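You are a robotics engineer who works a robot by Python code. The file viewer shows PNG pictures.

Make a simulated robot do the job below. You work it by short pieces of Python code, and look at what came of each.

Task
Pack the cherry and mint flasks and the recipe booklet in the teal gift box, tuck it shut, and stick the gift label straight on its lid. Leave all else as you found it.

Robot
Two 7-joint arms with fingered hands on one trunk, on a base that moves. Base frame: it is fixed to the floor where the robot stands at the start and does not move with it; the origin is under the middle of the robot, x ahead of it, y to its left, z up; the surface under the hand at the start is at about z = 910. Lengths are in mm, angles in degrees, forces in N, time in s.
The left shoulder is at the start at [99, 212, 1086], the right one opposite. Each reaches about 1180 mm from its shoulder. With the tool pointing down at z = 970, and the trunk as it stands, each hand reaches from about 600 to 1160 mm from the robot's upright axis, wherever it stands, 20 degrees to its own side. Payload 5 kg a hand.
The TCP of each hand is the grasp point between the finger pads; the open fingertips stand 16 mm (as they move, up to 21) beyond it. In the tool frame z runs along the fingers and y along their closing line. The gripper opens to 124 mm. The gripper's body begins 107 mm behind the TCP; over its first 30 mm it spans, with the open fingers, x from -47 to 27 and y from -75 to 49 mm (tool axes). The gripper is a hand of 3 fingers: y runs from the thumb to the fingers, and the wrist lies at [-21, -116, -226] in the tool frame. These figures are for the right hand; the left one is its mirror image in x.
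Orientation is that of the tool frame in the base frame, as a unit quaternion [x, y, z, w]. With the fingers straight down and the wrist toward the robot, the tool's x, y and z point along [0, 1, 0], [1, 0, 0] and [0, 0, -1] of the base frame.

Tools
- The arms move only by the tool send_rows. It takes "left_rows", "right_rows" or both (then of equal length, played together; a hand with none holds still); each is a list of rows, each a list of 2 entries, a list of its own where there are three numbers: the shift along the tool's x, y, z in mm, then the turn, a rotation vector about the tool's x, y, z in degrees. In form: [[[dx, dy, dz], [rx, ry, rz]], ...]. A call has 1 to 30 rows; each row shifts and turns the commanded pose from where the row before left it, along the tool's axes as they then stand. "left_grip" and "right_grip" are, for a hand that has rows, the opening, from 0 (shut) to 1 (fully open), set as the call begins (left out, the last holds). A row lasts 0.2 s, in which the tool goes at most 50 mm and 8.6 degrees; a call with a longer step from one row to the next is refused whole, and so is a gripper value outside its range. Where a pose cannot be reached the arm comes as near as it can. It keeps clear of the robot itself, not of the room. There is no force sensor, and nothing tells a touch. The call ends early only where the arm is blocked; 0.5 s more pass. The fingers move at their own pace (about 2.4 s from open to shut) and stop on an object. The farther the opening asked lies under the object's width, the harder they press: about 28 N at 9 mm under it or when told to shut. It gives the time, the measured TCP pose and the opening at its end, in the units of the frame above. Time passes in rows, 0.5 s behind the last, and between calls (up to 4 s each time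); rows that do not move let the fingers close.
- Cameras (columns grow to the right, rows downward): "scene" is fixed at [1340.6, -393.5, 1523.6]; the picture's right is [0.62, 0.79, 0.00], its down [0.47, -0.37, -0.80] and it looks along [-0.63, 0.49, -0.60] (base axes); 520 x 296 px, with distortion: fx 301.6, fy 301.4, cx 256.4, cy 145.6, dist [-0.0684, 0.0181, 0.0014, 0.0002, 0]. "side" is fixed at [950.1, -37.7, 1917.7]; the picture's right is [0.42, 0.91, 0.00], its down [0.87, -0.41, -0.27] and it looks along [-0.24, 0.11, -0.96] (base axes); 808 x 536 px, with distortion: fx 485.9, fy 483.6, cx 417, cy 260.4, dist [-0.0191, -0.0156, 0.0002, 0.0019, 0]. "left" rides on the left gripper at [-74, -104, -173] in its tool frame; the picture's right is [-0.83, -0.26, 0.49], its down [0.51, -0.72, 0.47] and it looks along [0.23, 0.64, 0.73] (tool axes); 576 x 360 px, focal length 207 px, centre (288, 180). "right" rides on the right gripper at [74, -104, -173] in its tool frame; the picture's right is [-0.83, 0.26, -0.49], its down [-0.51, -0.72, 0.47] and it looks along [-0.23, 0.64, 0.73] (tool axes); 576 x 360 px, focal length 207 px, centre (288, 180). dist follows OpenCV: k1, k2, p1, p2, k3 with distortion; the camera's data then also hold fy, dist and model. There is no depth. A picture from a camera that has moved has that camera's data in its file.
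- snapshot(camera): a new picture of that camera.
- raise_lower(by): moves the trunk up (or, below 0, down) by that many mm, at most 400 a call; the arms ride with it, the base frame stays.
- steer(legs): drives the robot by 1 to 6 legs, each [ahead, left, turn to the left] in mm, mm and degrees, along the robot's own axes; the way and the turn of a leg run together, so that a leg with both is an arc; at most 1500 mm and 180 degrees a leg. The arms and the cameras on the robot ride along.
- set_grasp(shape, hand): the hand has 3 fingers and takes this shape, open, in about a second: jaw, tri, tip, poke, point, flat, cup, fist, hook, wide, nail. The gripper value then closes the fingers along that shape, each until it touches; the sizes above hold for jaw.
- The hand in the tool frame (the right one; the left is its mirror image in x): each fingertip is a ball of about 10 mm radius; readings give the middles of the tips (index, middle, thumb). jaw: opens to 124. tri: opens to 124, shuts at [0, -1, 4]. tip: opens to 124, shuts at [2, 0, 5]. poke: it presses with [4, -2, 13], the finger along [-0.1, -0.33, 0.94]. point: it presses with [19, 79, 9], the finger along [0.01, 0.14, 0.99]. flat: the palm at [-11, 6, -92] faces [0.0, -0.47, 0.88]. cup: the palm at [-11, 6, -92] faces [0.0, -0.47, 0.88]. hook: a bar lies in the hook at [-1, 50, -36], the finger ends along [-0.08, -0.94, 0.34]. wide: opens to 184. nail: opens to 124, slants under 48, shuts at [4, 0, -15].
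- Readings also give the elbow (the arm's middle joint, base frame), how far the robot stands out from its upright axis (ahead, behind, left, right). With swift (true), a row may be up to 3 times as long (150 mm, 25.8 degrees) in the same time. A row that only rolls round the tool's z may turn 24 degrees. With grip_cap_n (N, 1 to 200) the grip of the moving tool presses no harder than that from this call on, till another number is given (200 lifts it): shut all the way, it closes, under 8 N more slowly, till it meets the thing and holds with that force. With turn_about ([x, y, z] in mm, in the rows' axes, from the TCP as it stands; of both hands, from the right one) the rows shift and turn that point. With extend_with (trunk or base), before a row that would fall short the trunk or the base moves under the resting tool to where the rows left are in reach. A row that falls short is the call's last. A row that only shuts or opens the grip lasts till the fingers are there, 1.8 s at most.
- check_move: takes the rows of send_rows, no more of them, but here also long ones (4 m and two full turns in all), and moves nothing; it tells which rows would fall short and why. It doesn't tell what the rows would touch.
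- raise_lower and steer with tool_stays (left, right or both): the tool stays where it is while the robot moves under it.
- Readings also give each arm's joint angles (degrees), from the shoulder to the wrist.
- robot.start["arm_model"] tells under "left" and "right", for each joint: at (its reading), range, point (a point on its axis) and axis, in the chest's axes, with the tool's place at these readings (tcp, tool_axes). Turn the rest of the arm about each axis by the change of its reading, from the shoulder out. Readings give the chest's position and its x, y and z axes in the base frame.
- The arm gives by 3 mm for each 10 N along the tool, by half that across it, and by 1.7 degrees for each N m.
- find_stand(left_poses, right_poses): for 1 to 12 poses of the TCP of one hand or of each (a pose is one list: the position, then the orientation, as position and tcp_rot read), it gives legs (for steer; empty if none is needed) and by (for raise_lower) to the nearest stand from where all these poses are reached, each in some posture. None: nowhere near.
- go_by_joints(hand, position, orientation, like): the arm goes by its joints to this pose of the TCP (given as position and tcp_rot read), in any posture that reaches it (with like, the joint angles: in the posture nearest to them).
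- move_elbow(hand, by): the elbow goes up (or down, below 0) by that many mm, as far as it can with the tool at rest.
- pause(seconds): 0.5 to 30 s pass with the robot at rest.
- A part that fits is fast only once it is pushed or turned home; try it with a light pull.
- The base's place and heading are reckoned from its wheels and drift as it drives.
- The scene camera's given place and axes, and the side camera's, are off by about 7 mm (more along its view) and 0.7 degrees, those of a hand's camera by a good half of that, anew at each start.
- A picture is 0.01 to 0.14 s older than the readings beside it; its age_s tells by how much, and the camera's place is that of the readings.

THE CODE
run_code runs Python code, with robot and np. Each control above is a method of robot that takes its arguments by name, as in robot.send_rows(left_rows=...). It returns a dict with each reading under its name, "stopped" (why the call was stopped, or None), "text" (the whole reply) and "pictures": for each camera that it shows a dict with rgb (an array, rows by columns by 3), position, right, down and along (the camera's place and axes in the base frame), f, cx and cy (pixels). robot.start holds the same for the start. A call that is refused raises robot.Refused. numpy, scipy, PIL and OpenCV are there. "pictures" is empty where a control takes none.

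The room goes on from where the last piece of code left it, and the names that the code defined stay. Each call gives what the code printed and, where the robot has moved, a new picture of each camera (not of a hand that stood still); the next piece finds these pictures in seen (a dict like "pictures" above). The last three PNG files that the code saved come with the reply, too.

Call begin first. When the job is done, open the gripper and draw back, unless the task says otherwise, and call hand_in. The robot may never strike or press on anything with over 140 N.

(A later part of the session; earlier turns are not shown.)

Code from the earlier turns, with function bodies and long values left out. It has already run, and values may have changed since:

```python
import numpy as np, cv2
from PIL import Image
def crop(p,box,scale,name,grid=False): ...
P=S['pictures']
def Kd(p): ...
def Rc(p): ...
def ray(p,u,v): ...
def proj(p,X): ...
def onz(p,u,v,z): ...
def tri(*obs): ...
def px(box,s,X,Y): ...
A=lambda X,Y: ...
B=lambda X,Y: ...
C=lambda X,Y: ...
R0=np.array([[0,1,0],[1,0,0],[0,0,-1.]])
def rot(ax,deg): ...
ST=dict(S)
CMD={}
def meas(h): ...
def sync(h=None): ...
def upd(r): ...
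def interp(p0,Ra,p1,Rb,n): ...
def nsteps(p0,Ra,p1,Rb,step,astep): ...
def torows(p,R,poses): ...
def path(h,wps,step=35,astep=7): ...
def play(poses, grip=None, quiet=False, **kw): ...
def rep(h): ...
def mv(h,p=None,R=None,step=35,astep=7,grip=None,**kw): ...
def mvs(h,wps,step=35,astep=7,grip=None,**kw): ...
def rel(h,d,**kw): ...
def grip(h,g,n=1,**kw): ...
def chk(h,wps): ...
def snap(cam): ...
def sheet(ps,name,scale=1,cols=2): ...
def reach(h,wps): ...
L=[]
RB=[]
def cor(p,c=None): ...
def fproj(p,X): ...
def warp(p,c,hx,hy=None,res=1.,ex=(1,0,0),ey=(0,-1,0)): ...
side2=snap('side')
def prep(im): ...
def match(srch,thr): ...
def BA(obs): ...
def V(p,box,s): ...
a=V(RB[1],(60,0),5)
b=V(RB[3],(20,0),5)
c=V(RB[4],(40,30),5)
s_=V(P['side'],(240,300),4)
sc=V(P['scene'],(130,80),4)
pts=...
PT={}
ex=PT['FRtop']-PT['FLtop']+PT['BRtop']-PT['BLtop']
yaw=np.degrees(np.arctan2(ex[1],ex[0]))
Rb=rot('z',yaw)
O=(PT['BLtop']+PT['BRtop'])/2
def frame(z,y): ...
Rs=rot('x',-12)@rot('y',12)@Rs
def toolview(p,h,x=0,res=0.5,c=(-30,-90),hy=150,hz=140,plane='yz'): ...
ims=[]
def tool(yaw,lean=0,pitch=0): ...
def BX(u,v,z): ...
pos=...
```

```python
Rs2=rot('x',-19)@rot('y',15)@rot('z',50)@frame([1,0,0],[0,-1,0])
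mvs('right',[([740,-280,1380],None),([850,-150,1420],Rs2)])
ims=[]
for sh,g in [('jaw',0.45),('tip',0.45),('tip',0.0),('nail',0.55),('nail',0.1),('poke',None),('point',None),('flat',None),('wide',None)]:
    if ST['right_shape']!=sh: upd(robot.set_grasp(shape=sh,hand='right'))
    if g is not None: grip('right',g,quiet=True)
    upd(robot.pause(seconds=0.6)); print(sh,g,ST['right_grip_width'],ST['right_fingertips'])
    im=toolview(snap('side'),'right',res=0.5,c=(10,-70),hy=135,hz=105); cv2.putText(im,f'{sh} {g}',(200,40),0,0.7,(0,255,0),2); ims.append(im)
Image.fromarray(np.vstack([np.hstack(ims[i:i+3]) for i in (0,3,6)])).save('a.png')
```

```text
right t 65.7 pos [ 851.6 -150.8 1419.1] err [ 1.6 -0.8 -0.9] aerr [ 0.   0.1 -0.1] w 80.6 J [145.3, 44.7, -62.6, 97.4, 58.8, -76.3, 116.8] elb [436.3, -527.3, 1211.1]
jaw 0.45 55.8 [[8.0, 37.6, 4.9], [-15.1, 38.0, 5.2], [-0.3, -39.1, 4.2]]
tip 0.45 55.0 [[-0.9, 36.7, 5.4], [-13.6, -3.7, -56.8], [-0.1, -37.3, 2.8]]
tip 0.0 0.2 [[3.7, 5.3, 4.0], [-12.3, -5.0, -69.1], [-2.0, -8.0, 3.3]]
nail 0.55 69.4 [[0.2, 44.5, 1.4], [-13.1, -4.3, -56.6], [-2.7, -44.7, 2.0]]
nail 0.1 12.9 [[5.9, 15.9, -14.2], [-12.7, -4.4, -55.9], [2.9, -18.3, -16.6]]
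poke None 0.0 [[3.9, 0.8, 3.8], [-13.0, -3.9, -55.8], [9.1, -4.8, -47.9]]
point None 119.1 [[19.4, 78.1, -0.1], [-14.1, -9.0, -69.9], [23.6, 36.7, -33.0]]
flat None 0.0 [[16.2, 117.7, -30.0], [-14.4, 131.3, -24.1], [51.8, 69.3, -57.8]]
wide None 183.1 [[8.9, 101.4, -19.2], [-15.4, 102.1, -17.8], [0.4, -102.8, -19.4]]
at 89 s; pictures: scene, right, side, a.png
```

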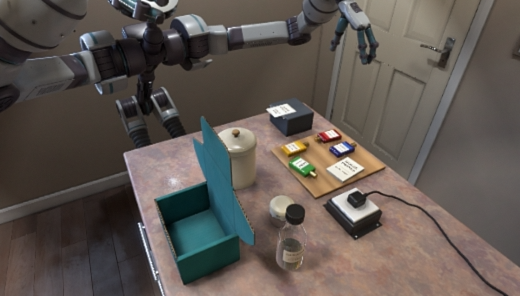

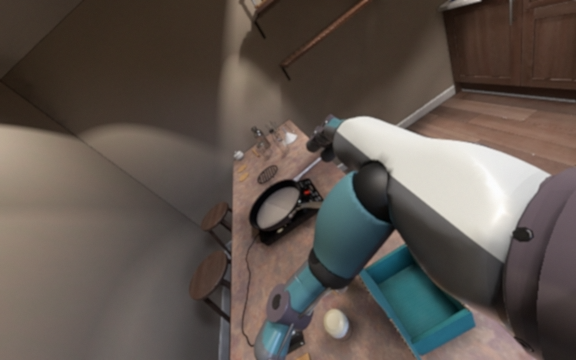

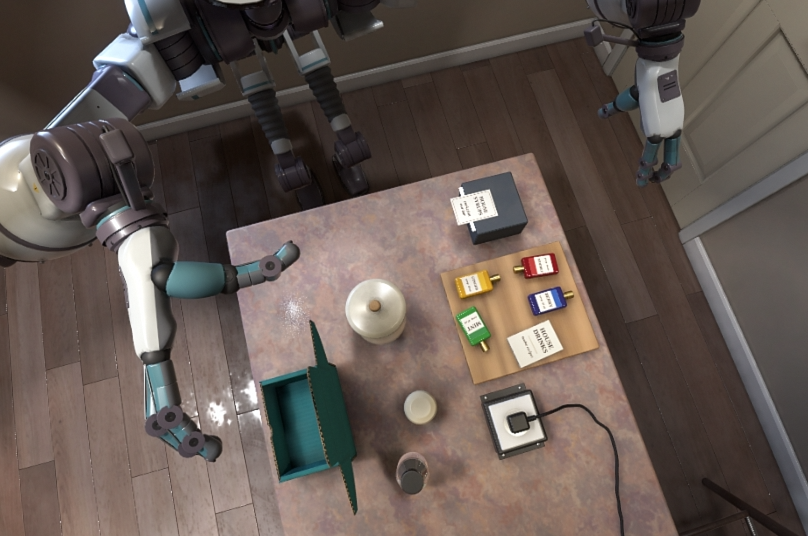

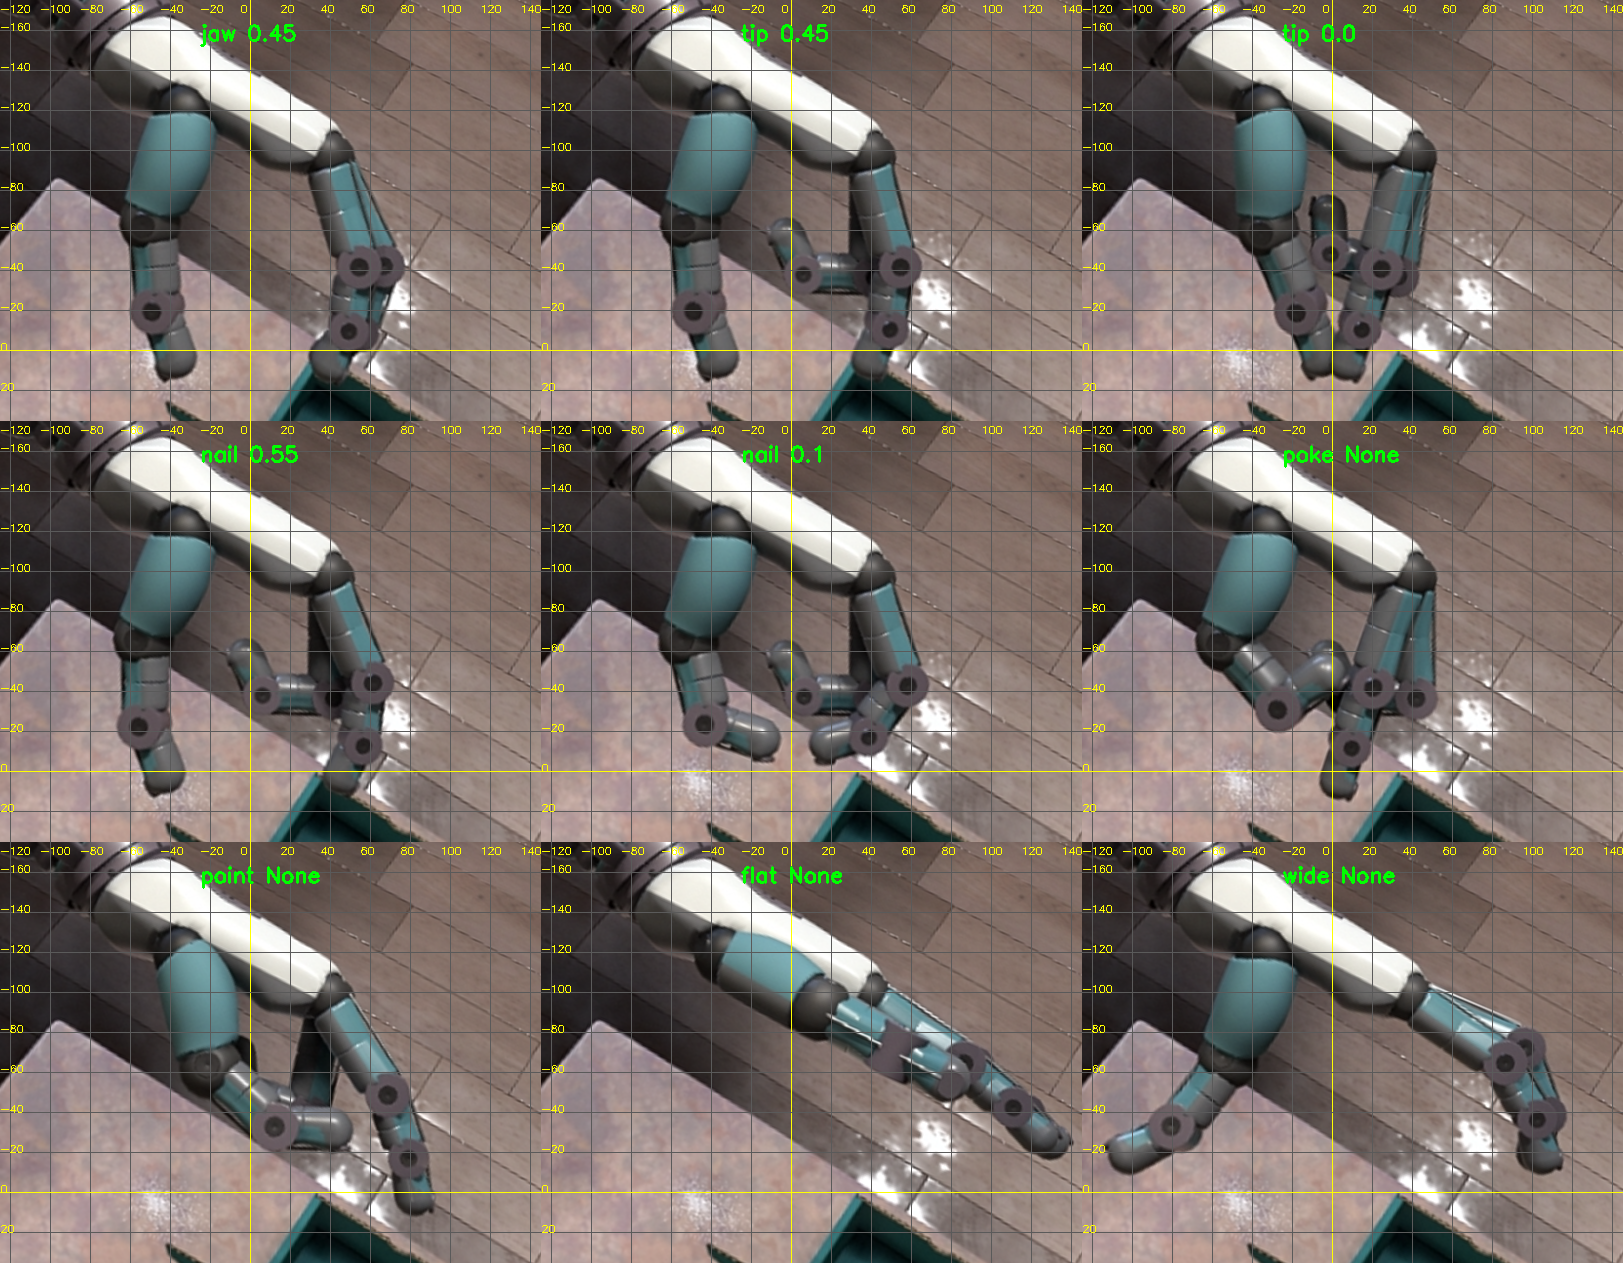

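```python
upd(robot.set_grasp(shape='jaw',hand='right'))
mvs('right',[([740,-200,1380],None),([720,-150,1280],R0)],grip=0.43)
mv('left',[560,700,1150],tool(25))
mvs('right',[([740,100,1200],R0),([823.6,311.6,1100],tool(-13.8))])
mv('right',[823.6,311.6,1020],step=20)
upd(robot.pause(seconds=0.5)); rep('right')
p=snap('right'); crop(p,(0,0,576,360),2,'a.png')
```

```text
right t 93.8 pos [ 719.7 -149.5 1278.3] err [-0.3  0.5 -1.7] aerr [-0.  -0.2 -0. ] w 53.6 J [152.6, 41.5, -71.5, 98.1, 83.5, -102.3, 54.6] elb [434.0, -501.4, 1265.4]
left t 95.9 pos [ 561.3  699.9 1148.7] err [ 1.3 -0.1 -1.3] aerr [-0.3  0.   0.1] w 123.6 J [118.5, 94.4, -45.5, 100.3, 78.9, -93.7, 27.0] elb [89.7, 689.2, 1111.2]
right t 100.2 pos [ 824.9  312.8 1101. ] err [1.3 1.2 1. ] aerr [-0.1 -0.1 -0.2] w 53.4 J [146.8, -11.8, -88.6, 57.1, 71.6, -93.4, 80.4] elb [531.4, -79.5, 1252.3]
right t 102.2 pos [ 827.   311.2 1019.4] err [ 3.4 -0.4 -0.6] aerr [-0.1 -0.2 -0.2] w 53.4 J [142.6, -10.1, -92.3, 62.6, 69.6, -90.3, 85.6] elb [545.7, -93.7, 1213.4]
right t 102.7 pos [ 827.   311.3 1019.3] err [ 3.4 -0.3 -0.7] aerr [-0.1 -0.1 -0.2] w 53.4 J [142.6, -10.1, -92.3, 62.6, 69.6, -90.3, 85.6] elb [545.7, -93.7, 1213.4]
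at 103 s; pictures: scene, right, left, side, a.png
```

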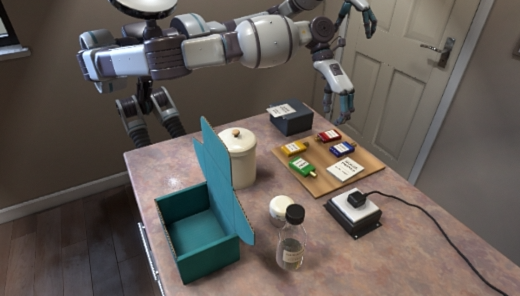

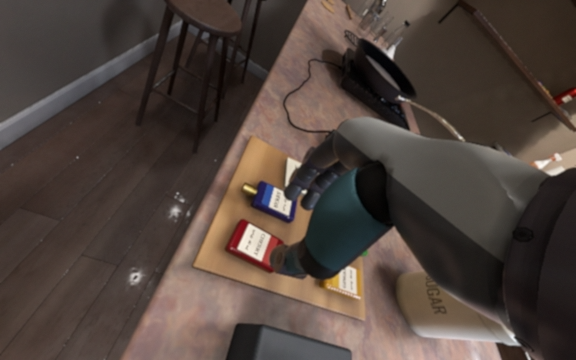

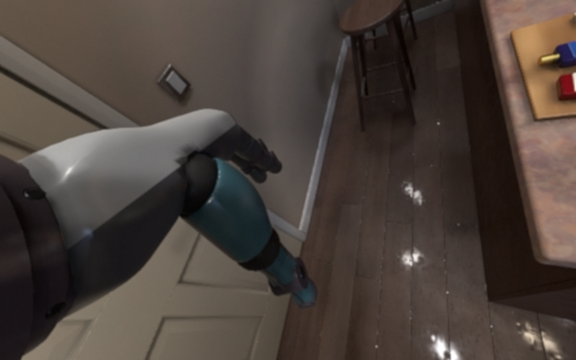

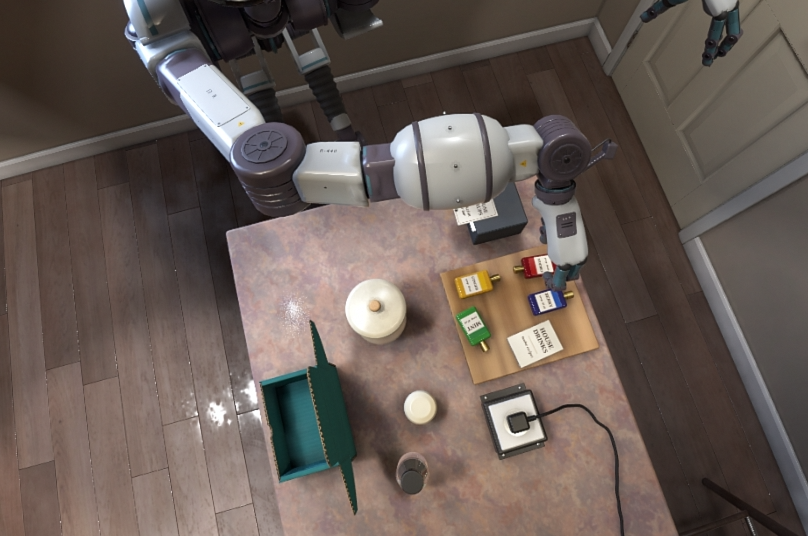

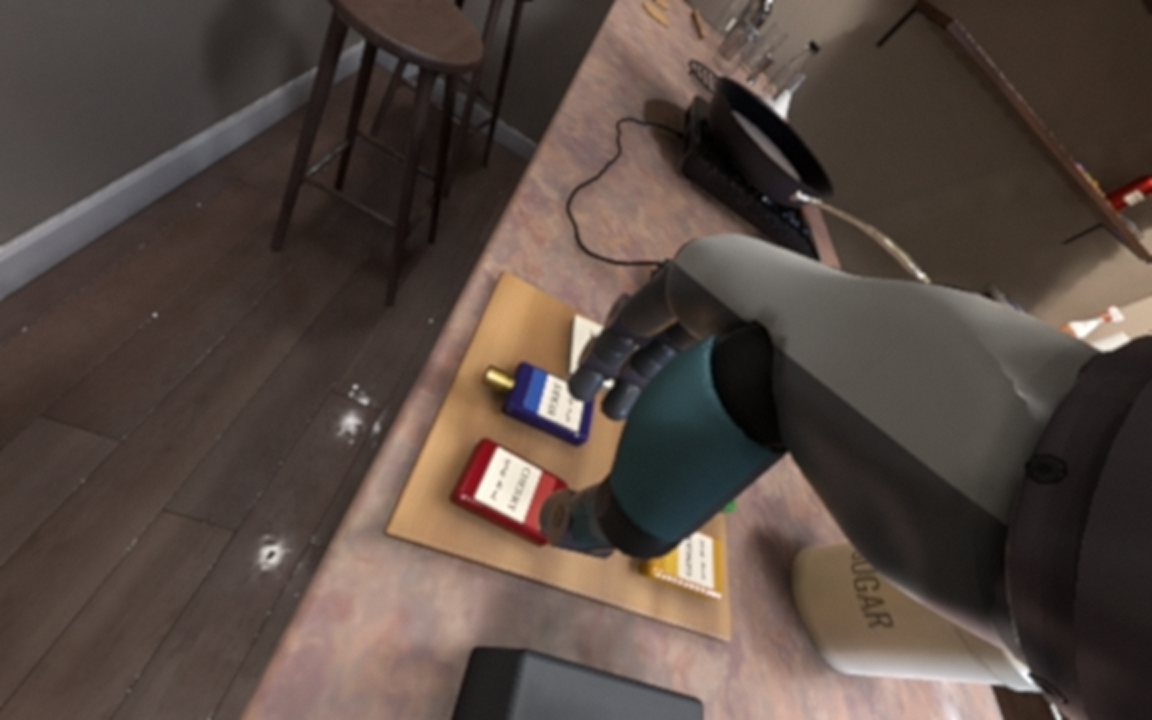

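```python
def ortho(p,c,h=70,res=0.25,yaw=0,marks=(),grid=20):
    R=rot('z',yaw); im=warp(cor(p),c,h,h,res,R[:,0],-R[:,1])[0].copy(); n=im.shape[0]
    for g in range(-(int(h)//grid)*grid,int(h)+1,grid):
        X=int((g+h)/res); col=(255,255,0) if g==0 else (140,140,140)
        ov=im.copy(); cv2.line(ov,(X,0),(X,n),col,1); cv2.line(ov,(0,n-1-X),(n,n-1-X),col,1); im=cv2.addWeighted(ov,.5,im,.5,0)
        cv2.putText(im,str(g),(X-8,12),0,0.4,(255,255,0)); cv2.putText(im,str(g),(0,n-1-X),0,0.4,(255,255,0))
    for m,r in marks:
        d=R.T@(np.array(m)-c); cv2.circle(im,(int((d[0]+h)/res),int((h-d[1])/res)),int(r/res),(0,255,255),1)
    return im
def save(ims,name='a.png',cols=3):
    ims=list(ims)
    cols=min(cols,len(ims))
    while len(ims)%cols: ims.append(np.zeros_like(ims[0]))
    Image.fromarray(np.vstack([np.hstack(ims[i:i+cols]) for i in range(0,len(ims),cols)])).save(name)
c=np.array([823.6,311.6,938.5])
save([ortho(q,c,yaw=-13.8) for q in (p,side2,L[0])])
```

```text
at 103 s; pictures: a.png
```

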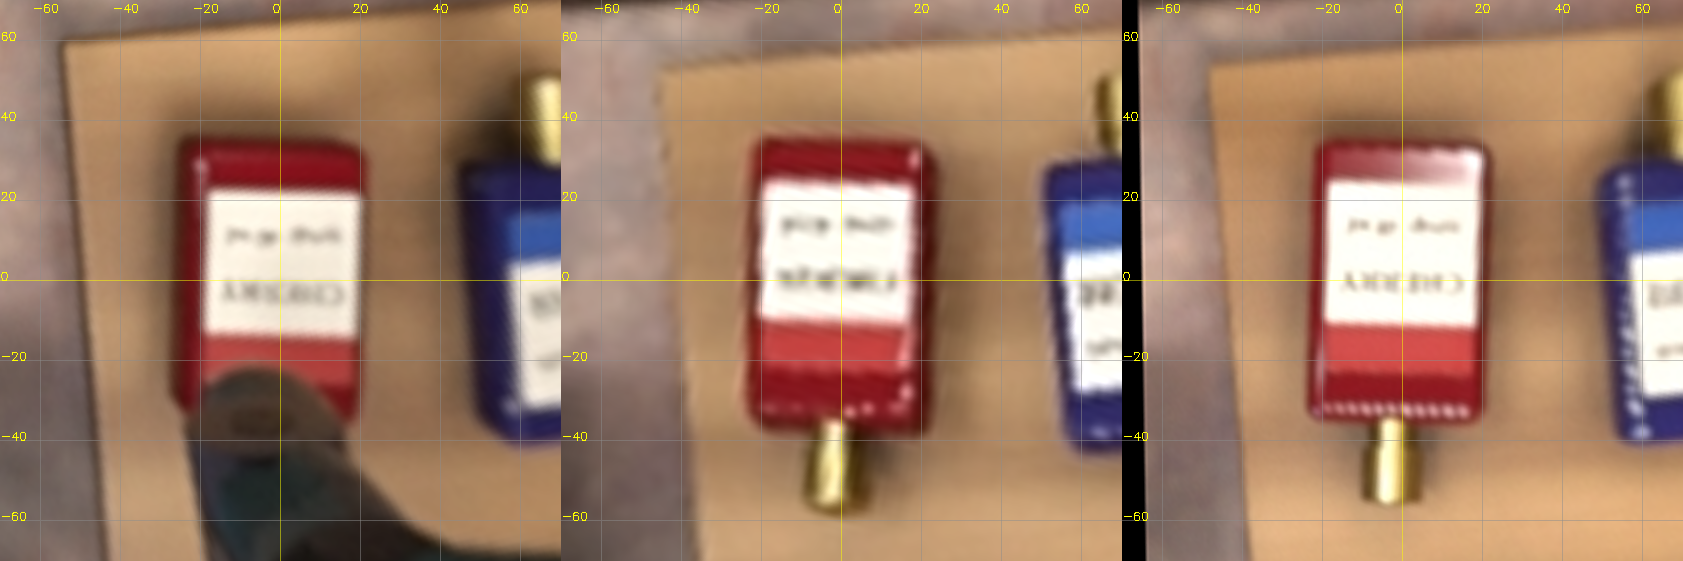

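```python
mv('right',[820.5,311.5,962],tool(-15.5),step=15)
mv('right',[820.5,311.5,938.5],step=6)
p=snap('right'); crop(p,(180,100,400,330),4,'a.png')
crop(snap('scene'),(290,90,380,170),10,'b.png')
```

```text
right t 104.0 pos [823.1 309.7 961.8] err [ 2.6 -1.8 -0.2] aerr [-0.1 -0.1 -0. ] w 53.4 J [139.4, -9.8, -95.0, 65.4, 67.7, -89.2, 90.5] elb [553.9, -93.5, 1187.0]
right t 105.3 pos [822.4 309.9 941. ] err [ 1.9 -1.6  2.5] aerr [-0.4 -0.8 -0. ] w 53.2 J [135.7, -9.6, -93.4, 66.1, 62.9, -90.2, 90.9] elb [557.5, -95.9, 1161.6]
at 105 s; pictures: scene, right, side, a.png, b.png
```

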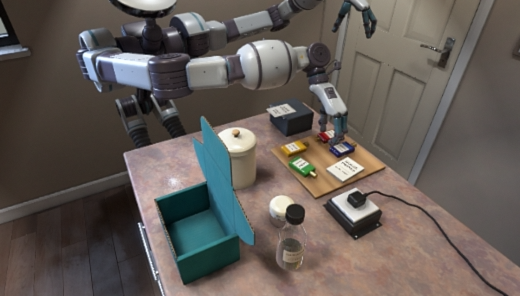

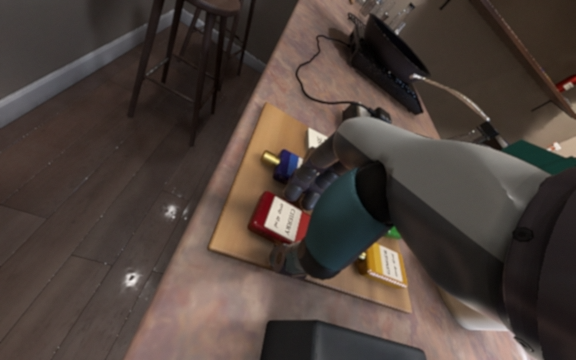

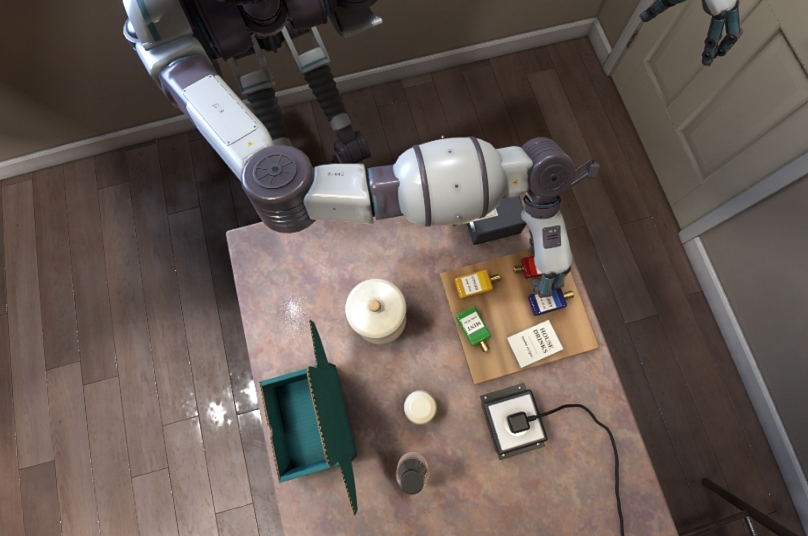

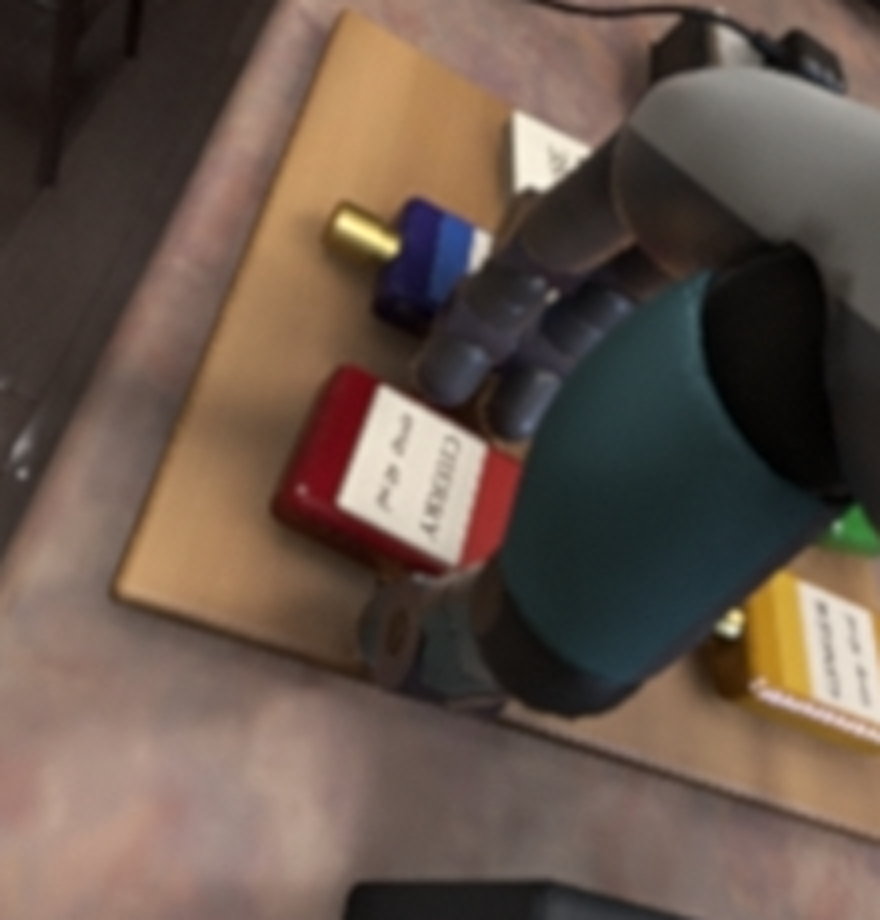

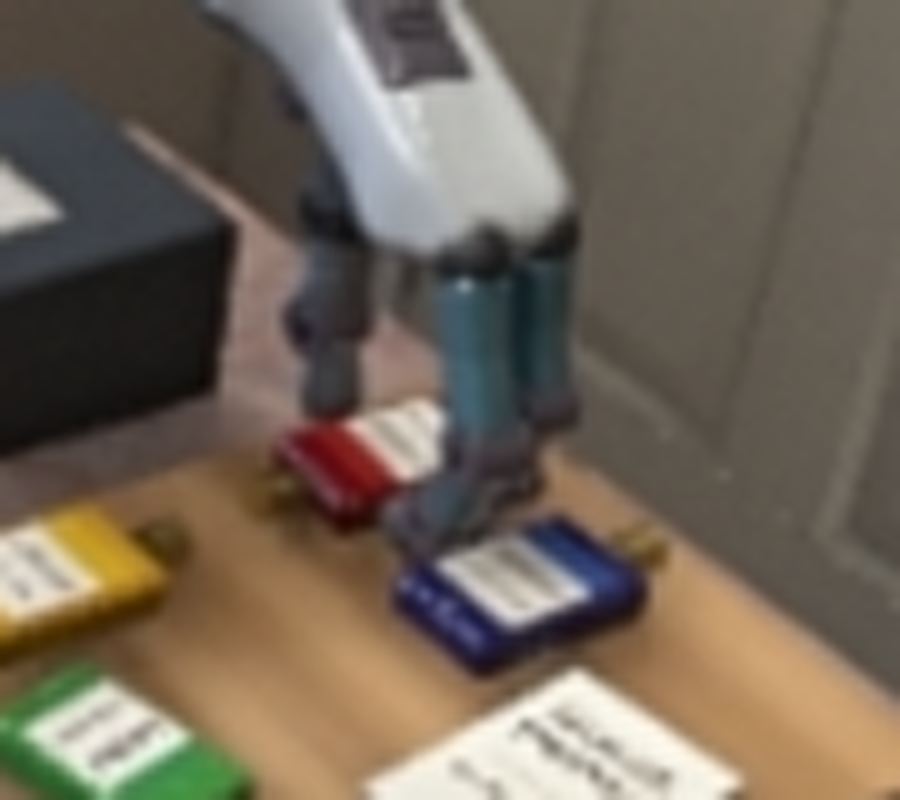

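```python
grip('right',0.25,n=4,grip_cap_n=14); print(ST['right_fingertips'])
upd(robot.pause(seconds=0.5)); rep('right')
rel('right',[0,0,30],step=8); print(ST['right_fingertips'])
p=snap('right'); crop(p,(180,100,400,330),4,'a.png')
crop(snap('scene'),(290,90,380,170),10,'b.png')
```

```text
right t 106.8 pos [823.6 310.  938.6] err [ 3.1 -1.5  0.1] aerr [-0.4 -0.3 -0. ] w 38.7 J [135.6, -9.6, -93.2, 66.0, 63.1, -90.2, 90.9] elb [557.5, -95.4, 1159.9]
[[8.4, 29.2, 5.5], [-15.5, 29.7, 5.4], [0.0, -32.2, 3.9]]
right t 107.3 pos [823.6 310.  938.6] err [ 3.1 -1.5  0.1] aerr [-0.2 -0.3 -0. ] w 38.6 J [135.6, -9.6, -93.2, 66.0, 63.1, -90.2, 90.9] elb [557.5, -95.4, 1159.9]
right t 108.5 pos [822.9 309.  966.6] err [ 2.4 -2.5 -1.9] aerr [-0.2  0.  -0.1] w 38.2 J [136.9, -9.7, -91.4, 65.1, 63.9, -91.5, 89.2] elb [553.2, -93.6, 1171.9]
[[8.4, 29.2, 5.5], [-15.5, 29.7, 5.4], [0.0, -32.2, 3.9]]
at 109 s; pictures: scene, right, side, a.png, b.png
```

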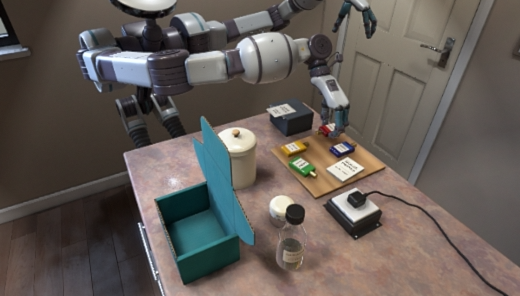

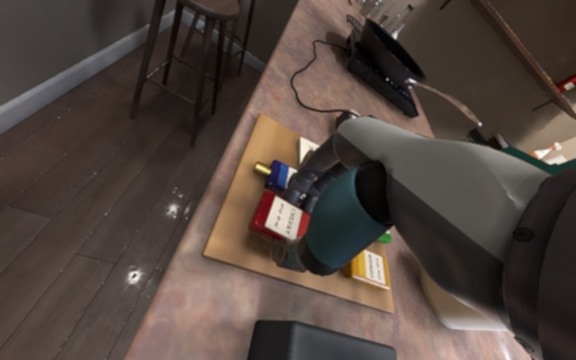

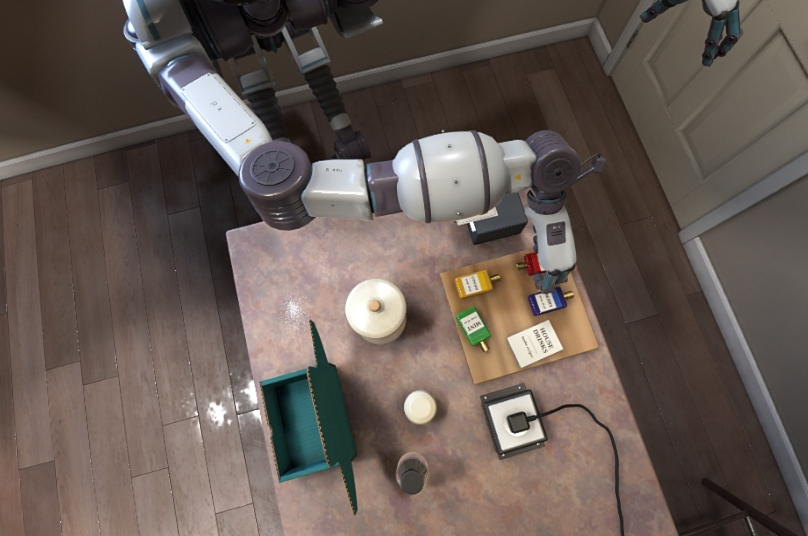

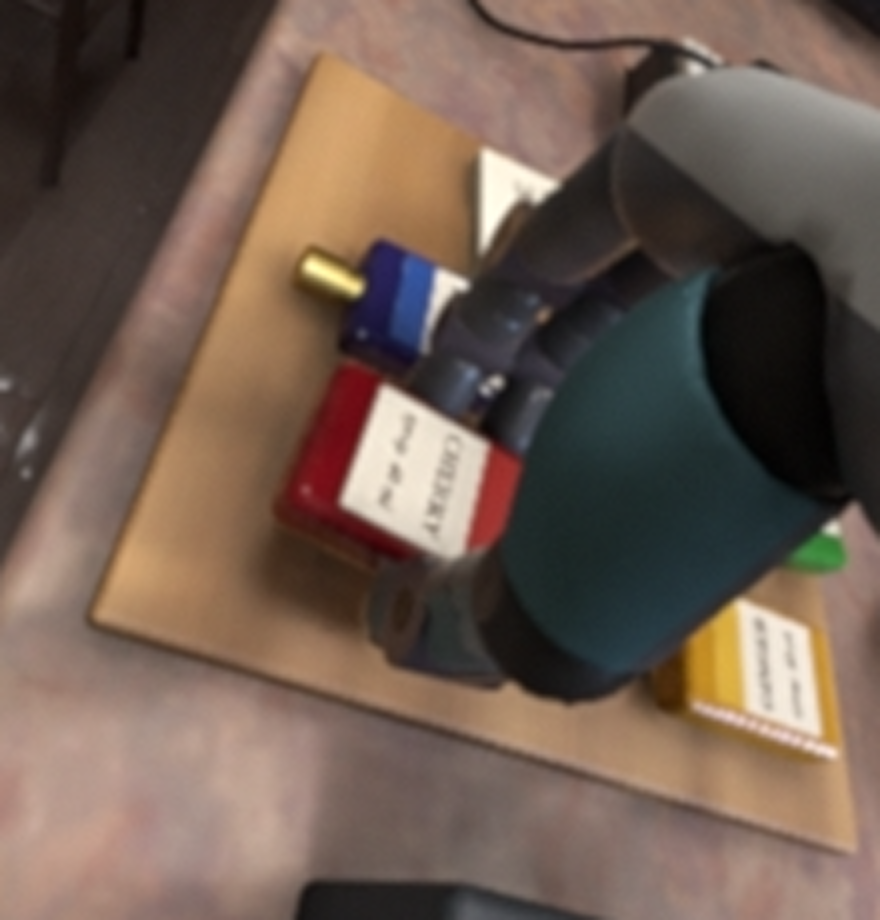

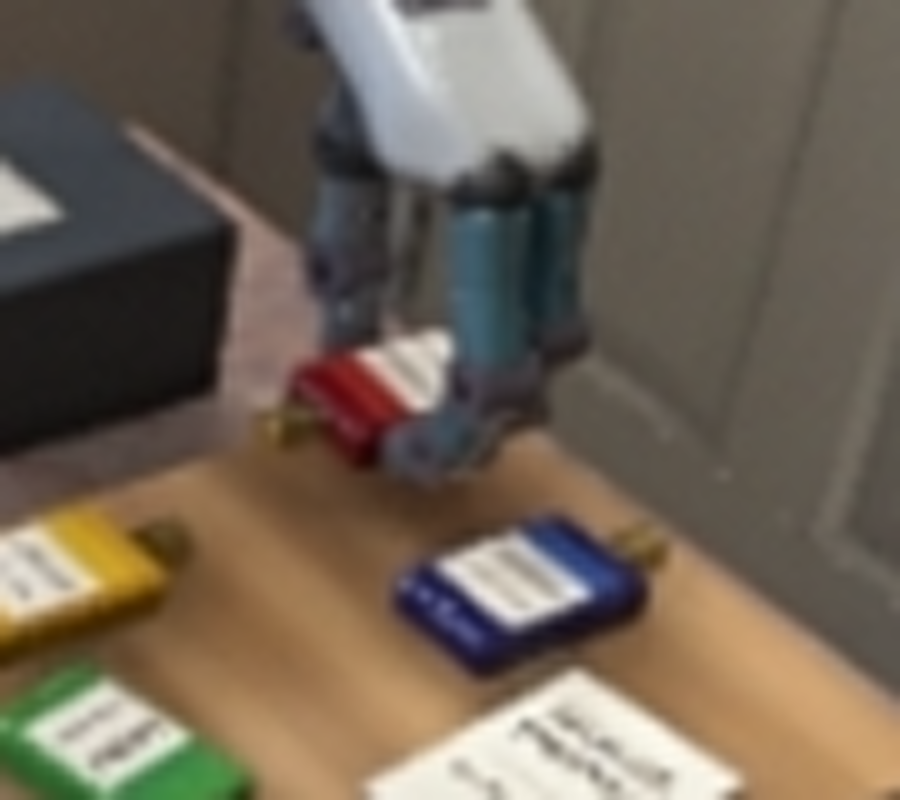

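```python
def trim(h,f=0.6):
    p,R=meas(h); q,Q=CMD[h]; CMD[h]=(q+f*(p-q),Q)
trim('right',0.8)
Rp=tool(yaw+20,5)
mvs('right',[([815,300,1080],None),([760,150,1160],R0),([690,-100,1170],R0),([710,-280,1170],tool(5,3)),(BX(-5,-90,250),Rp),(BX(-5,-60,150),Rp)],step=30)
trim('right')
p=snap('right'); crop(p,(0,0,576,360),2,'a.png')
```

```text
right t 117.1 pos [ 904.6 -231.  1060.1] err [-2.   1.4  0.1] aerr [-0.  -0.2 -0. ] w 39.9 J [134.0, 46.0, -77.7, 84.3, 79.8, -73.4, 30.3] elb [450.8, -530.7, 1143.4]
at 117 s; pictures: scene, right, side, a.png
```

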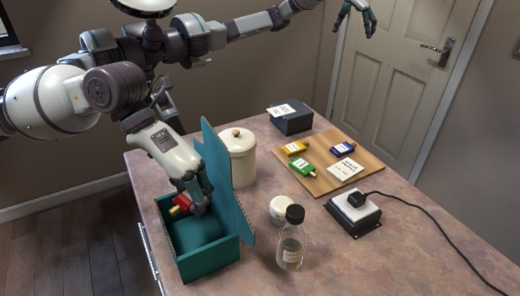

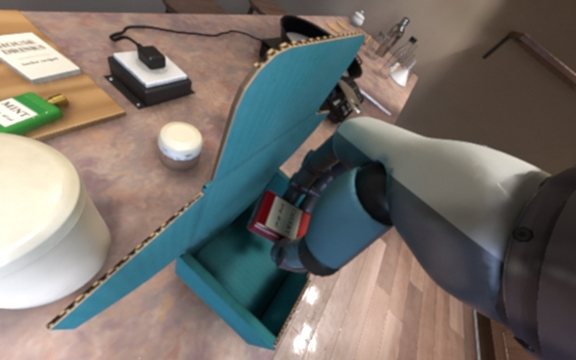

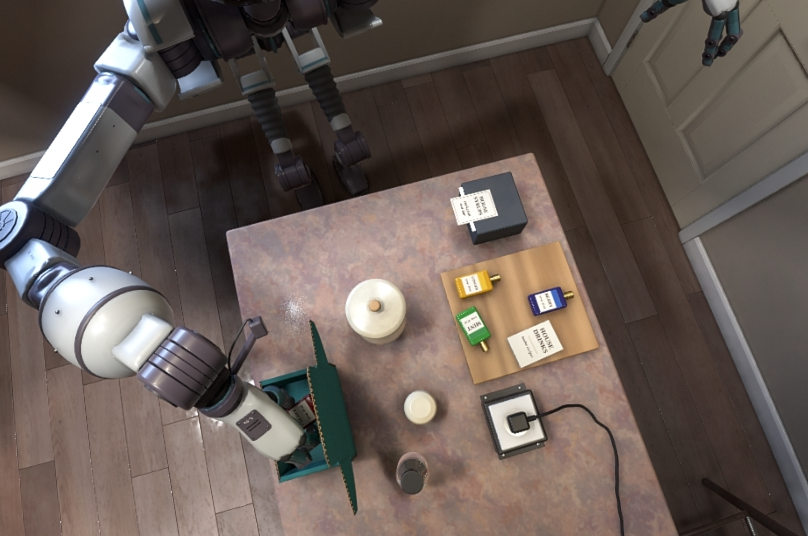

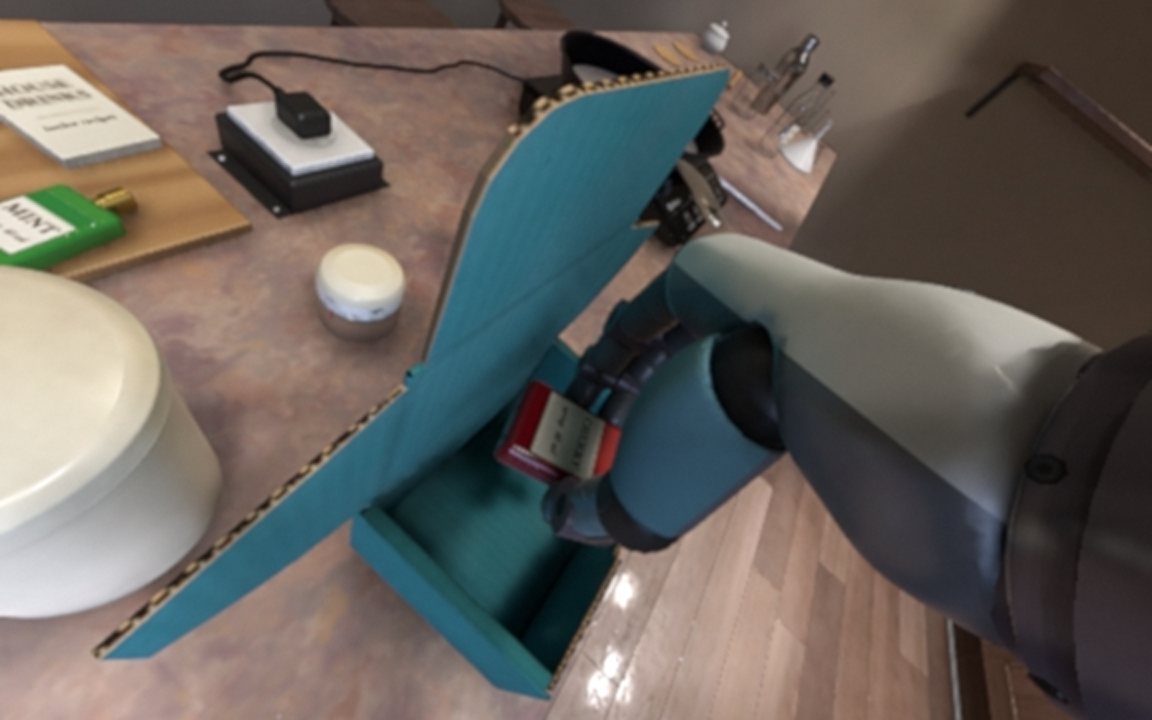

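```python
mv('right',BX(-5,-57,75),step=15)
p=snap('right'); 
mv('right',BX(-5,-57,34),step=10)
p2=snap('right'); sheet([p,p2],'a.png',1.5)
crop(snap('side'),(200,300,400,530),4,'b.png')
```

```text
right t 118.8 pos [ 907.7 -229.2  984.1] err [ 0.6  0.3 -0.9] aerr [-0.  -0.2 -0. ] w 39.9 J [128.4, 47.5, -79.0, 87.2, 76.2, -68.2, 32.2] elb [447.1, -538.2, 1108.2]
right t 120.3 pos [ 906.1 -229.4  942.9] err [-1.   0.1 -1.1] aerr [-0.  -0.2 -0.2] w 40.3 J [126.0, 48.2, -80.2, 88.5, 74.4, -65.3, 33.3] elb [443.8, -545.6, 1093.4]
at 120 s; pictures: scene, right, side, a.png, b.png
```

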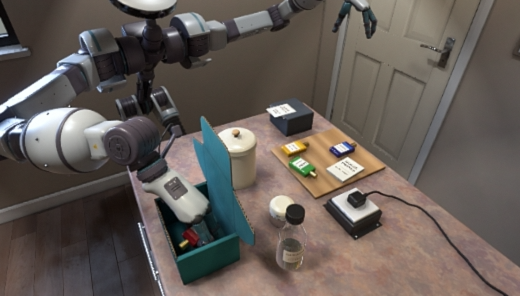

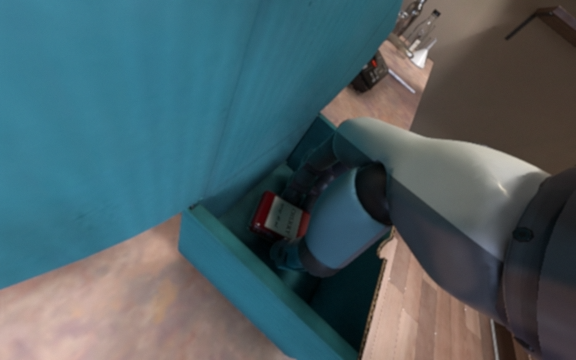

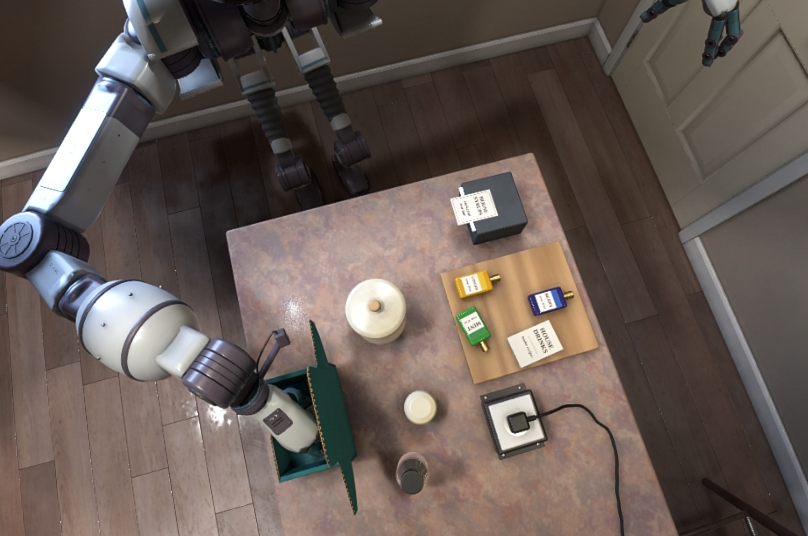

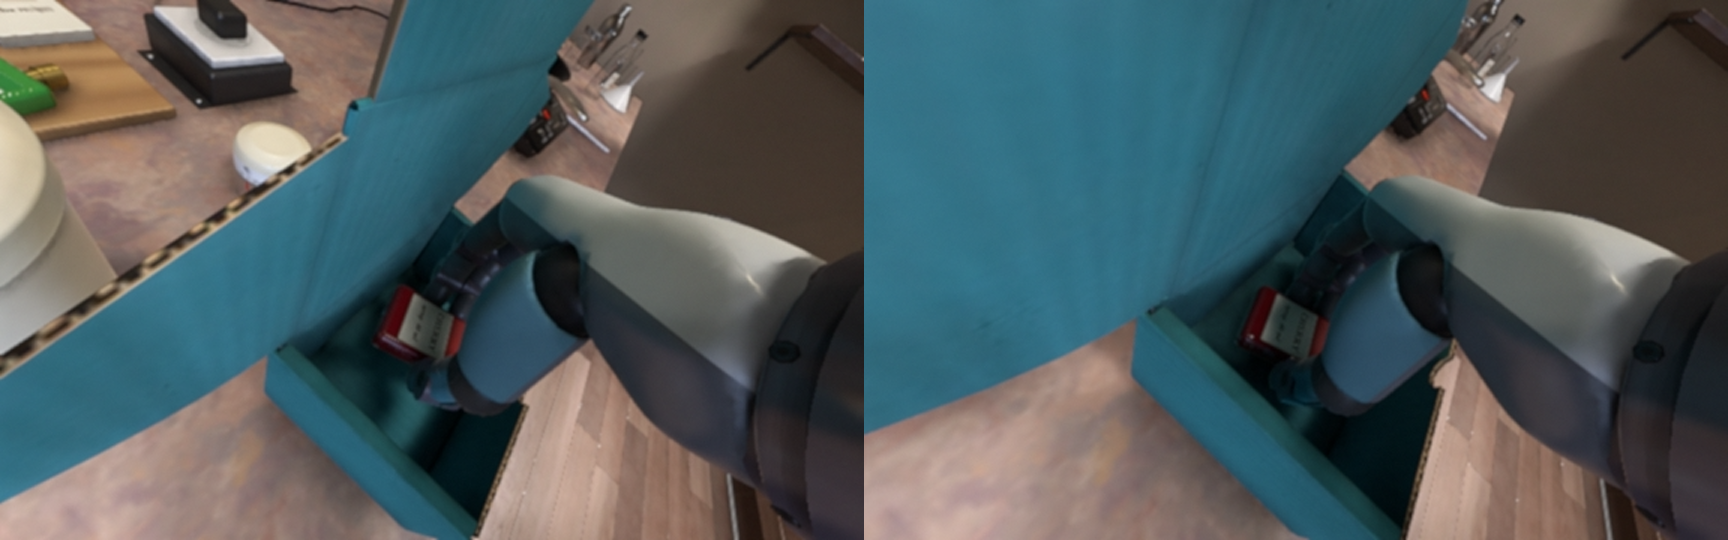

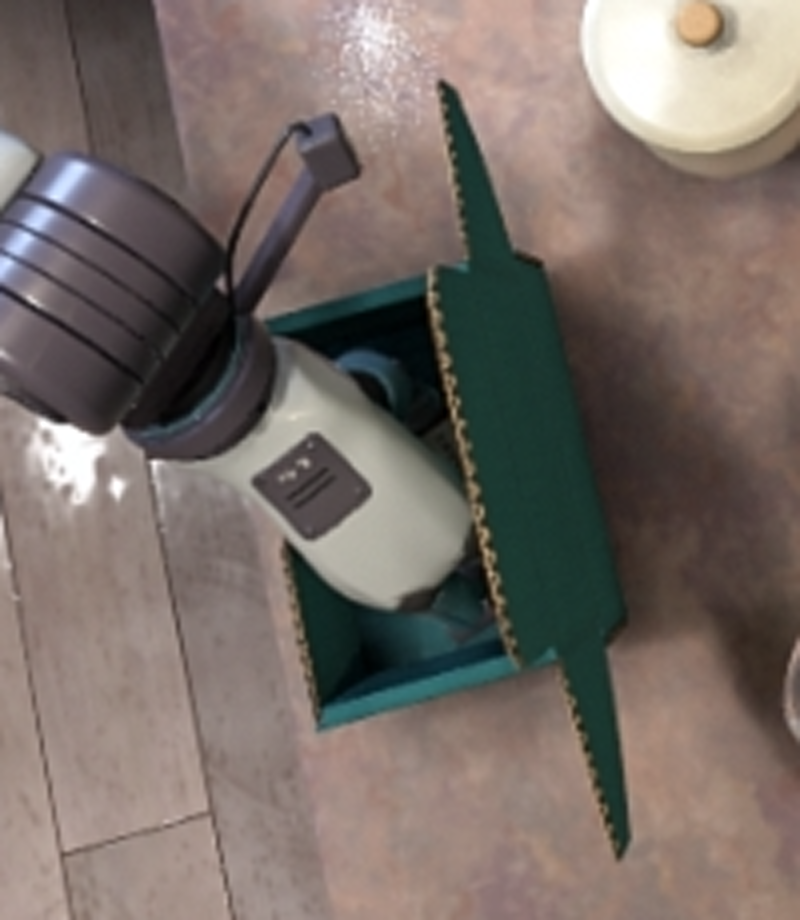

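```python
Rp=tool(yaw+14,5)
mv('right',BX(-5,-56,30),Rp,step=5,astep=3)
mv('right',BX(-5,-56,23.5),step=3)
grip('right',0.42,n=5)
p=snap('right')
mv('right',BX(-5,-58,160),step=15)
p2=snap('right'); sheet([p,p2],'a.png',1.5)
mvs('right',[(BX(-5,-100,260),None),([710,-280,1190],tool(0,3))])
s=snap('side'); crop(s,(240,300,400,530),4,'b.png')
```

```text
right t 121.9 pos [ 906.5 -228.3  939.8] err [-0.8  0.2 -0.2] aerr [ 0.  -0.2 -0.2] w 40.3 J [126.0, 47.9, -80.8, 89.9, 70.1, -67.0, 41.6] elb [447.1, -541.7, 1091.3]
right t 122.9 pos [ 908.3 -227.4  932.1] err [ 1.   1.1 -1.4] aerr [ 0.  -0.2 -0.2] w 40.1 J [125.5, 47.9, -80.8, 90.0, 69.8, -66.7, 41.7] elb [449.4, -543.4, 1088.3]
right t 124.8 pos [ 908.4 -227.5  932.4] err [ 1.1  1.  -1.1] aerr [ 0.  -0.2 -0.2] w 52.0 J [125.5, 47.9, -80.8, 89.9, 69.8, -66.7, 41.7] elb [449.4, -543.4, 1088.3]
right t 127.3 pos [ 906.9 -229.3 1069.9] err [-0.   1.2 -0.1] aerr [ 0.  -0.2 -0.2] w 52.0 J [135.2, 45.3, -78.1, 84.9, 76.7, -75.7, 37.4] elb [453.4, -530.9, 1149.7]
right t 130.0 pos [ 711.  -279.1 1189.2] err [ 1.   0.9 -0.8] aerr [ 0.1 -0.3 -0.2] w 52.0 J [146.2, 59.6, -72.8, 107.8, 84.0, -93.0, 48.7] elb [351.5, -607.9, 1187.1]
at 130 s; pictures: scene, right, side, a.png, b.png
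```

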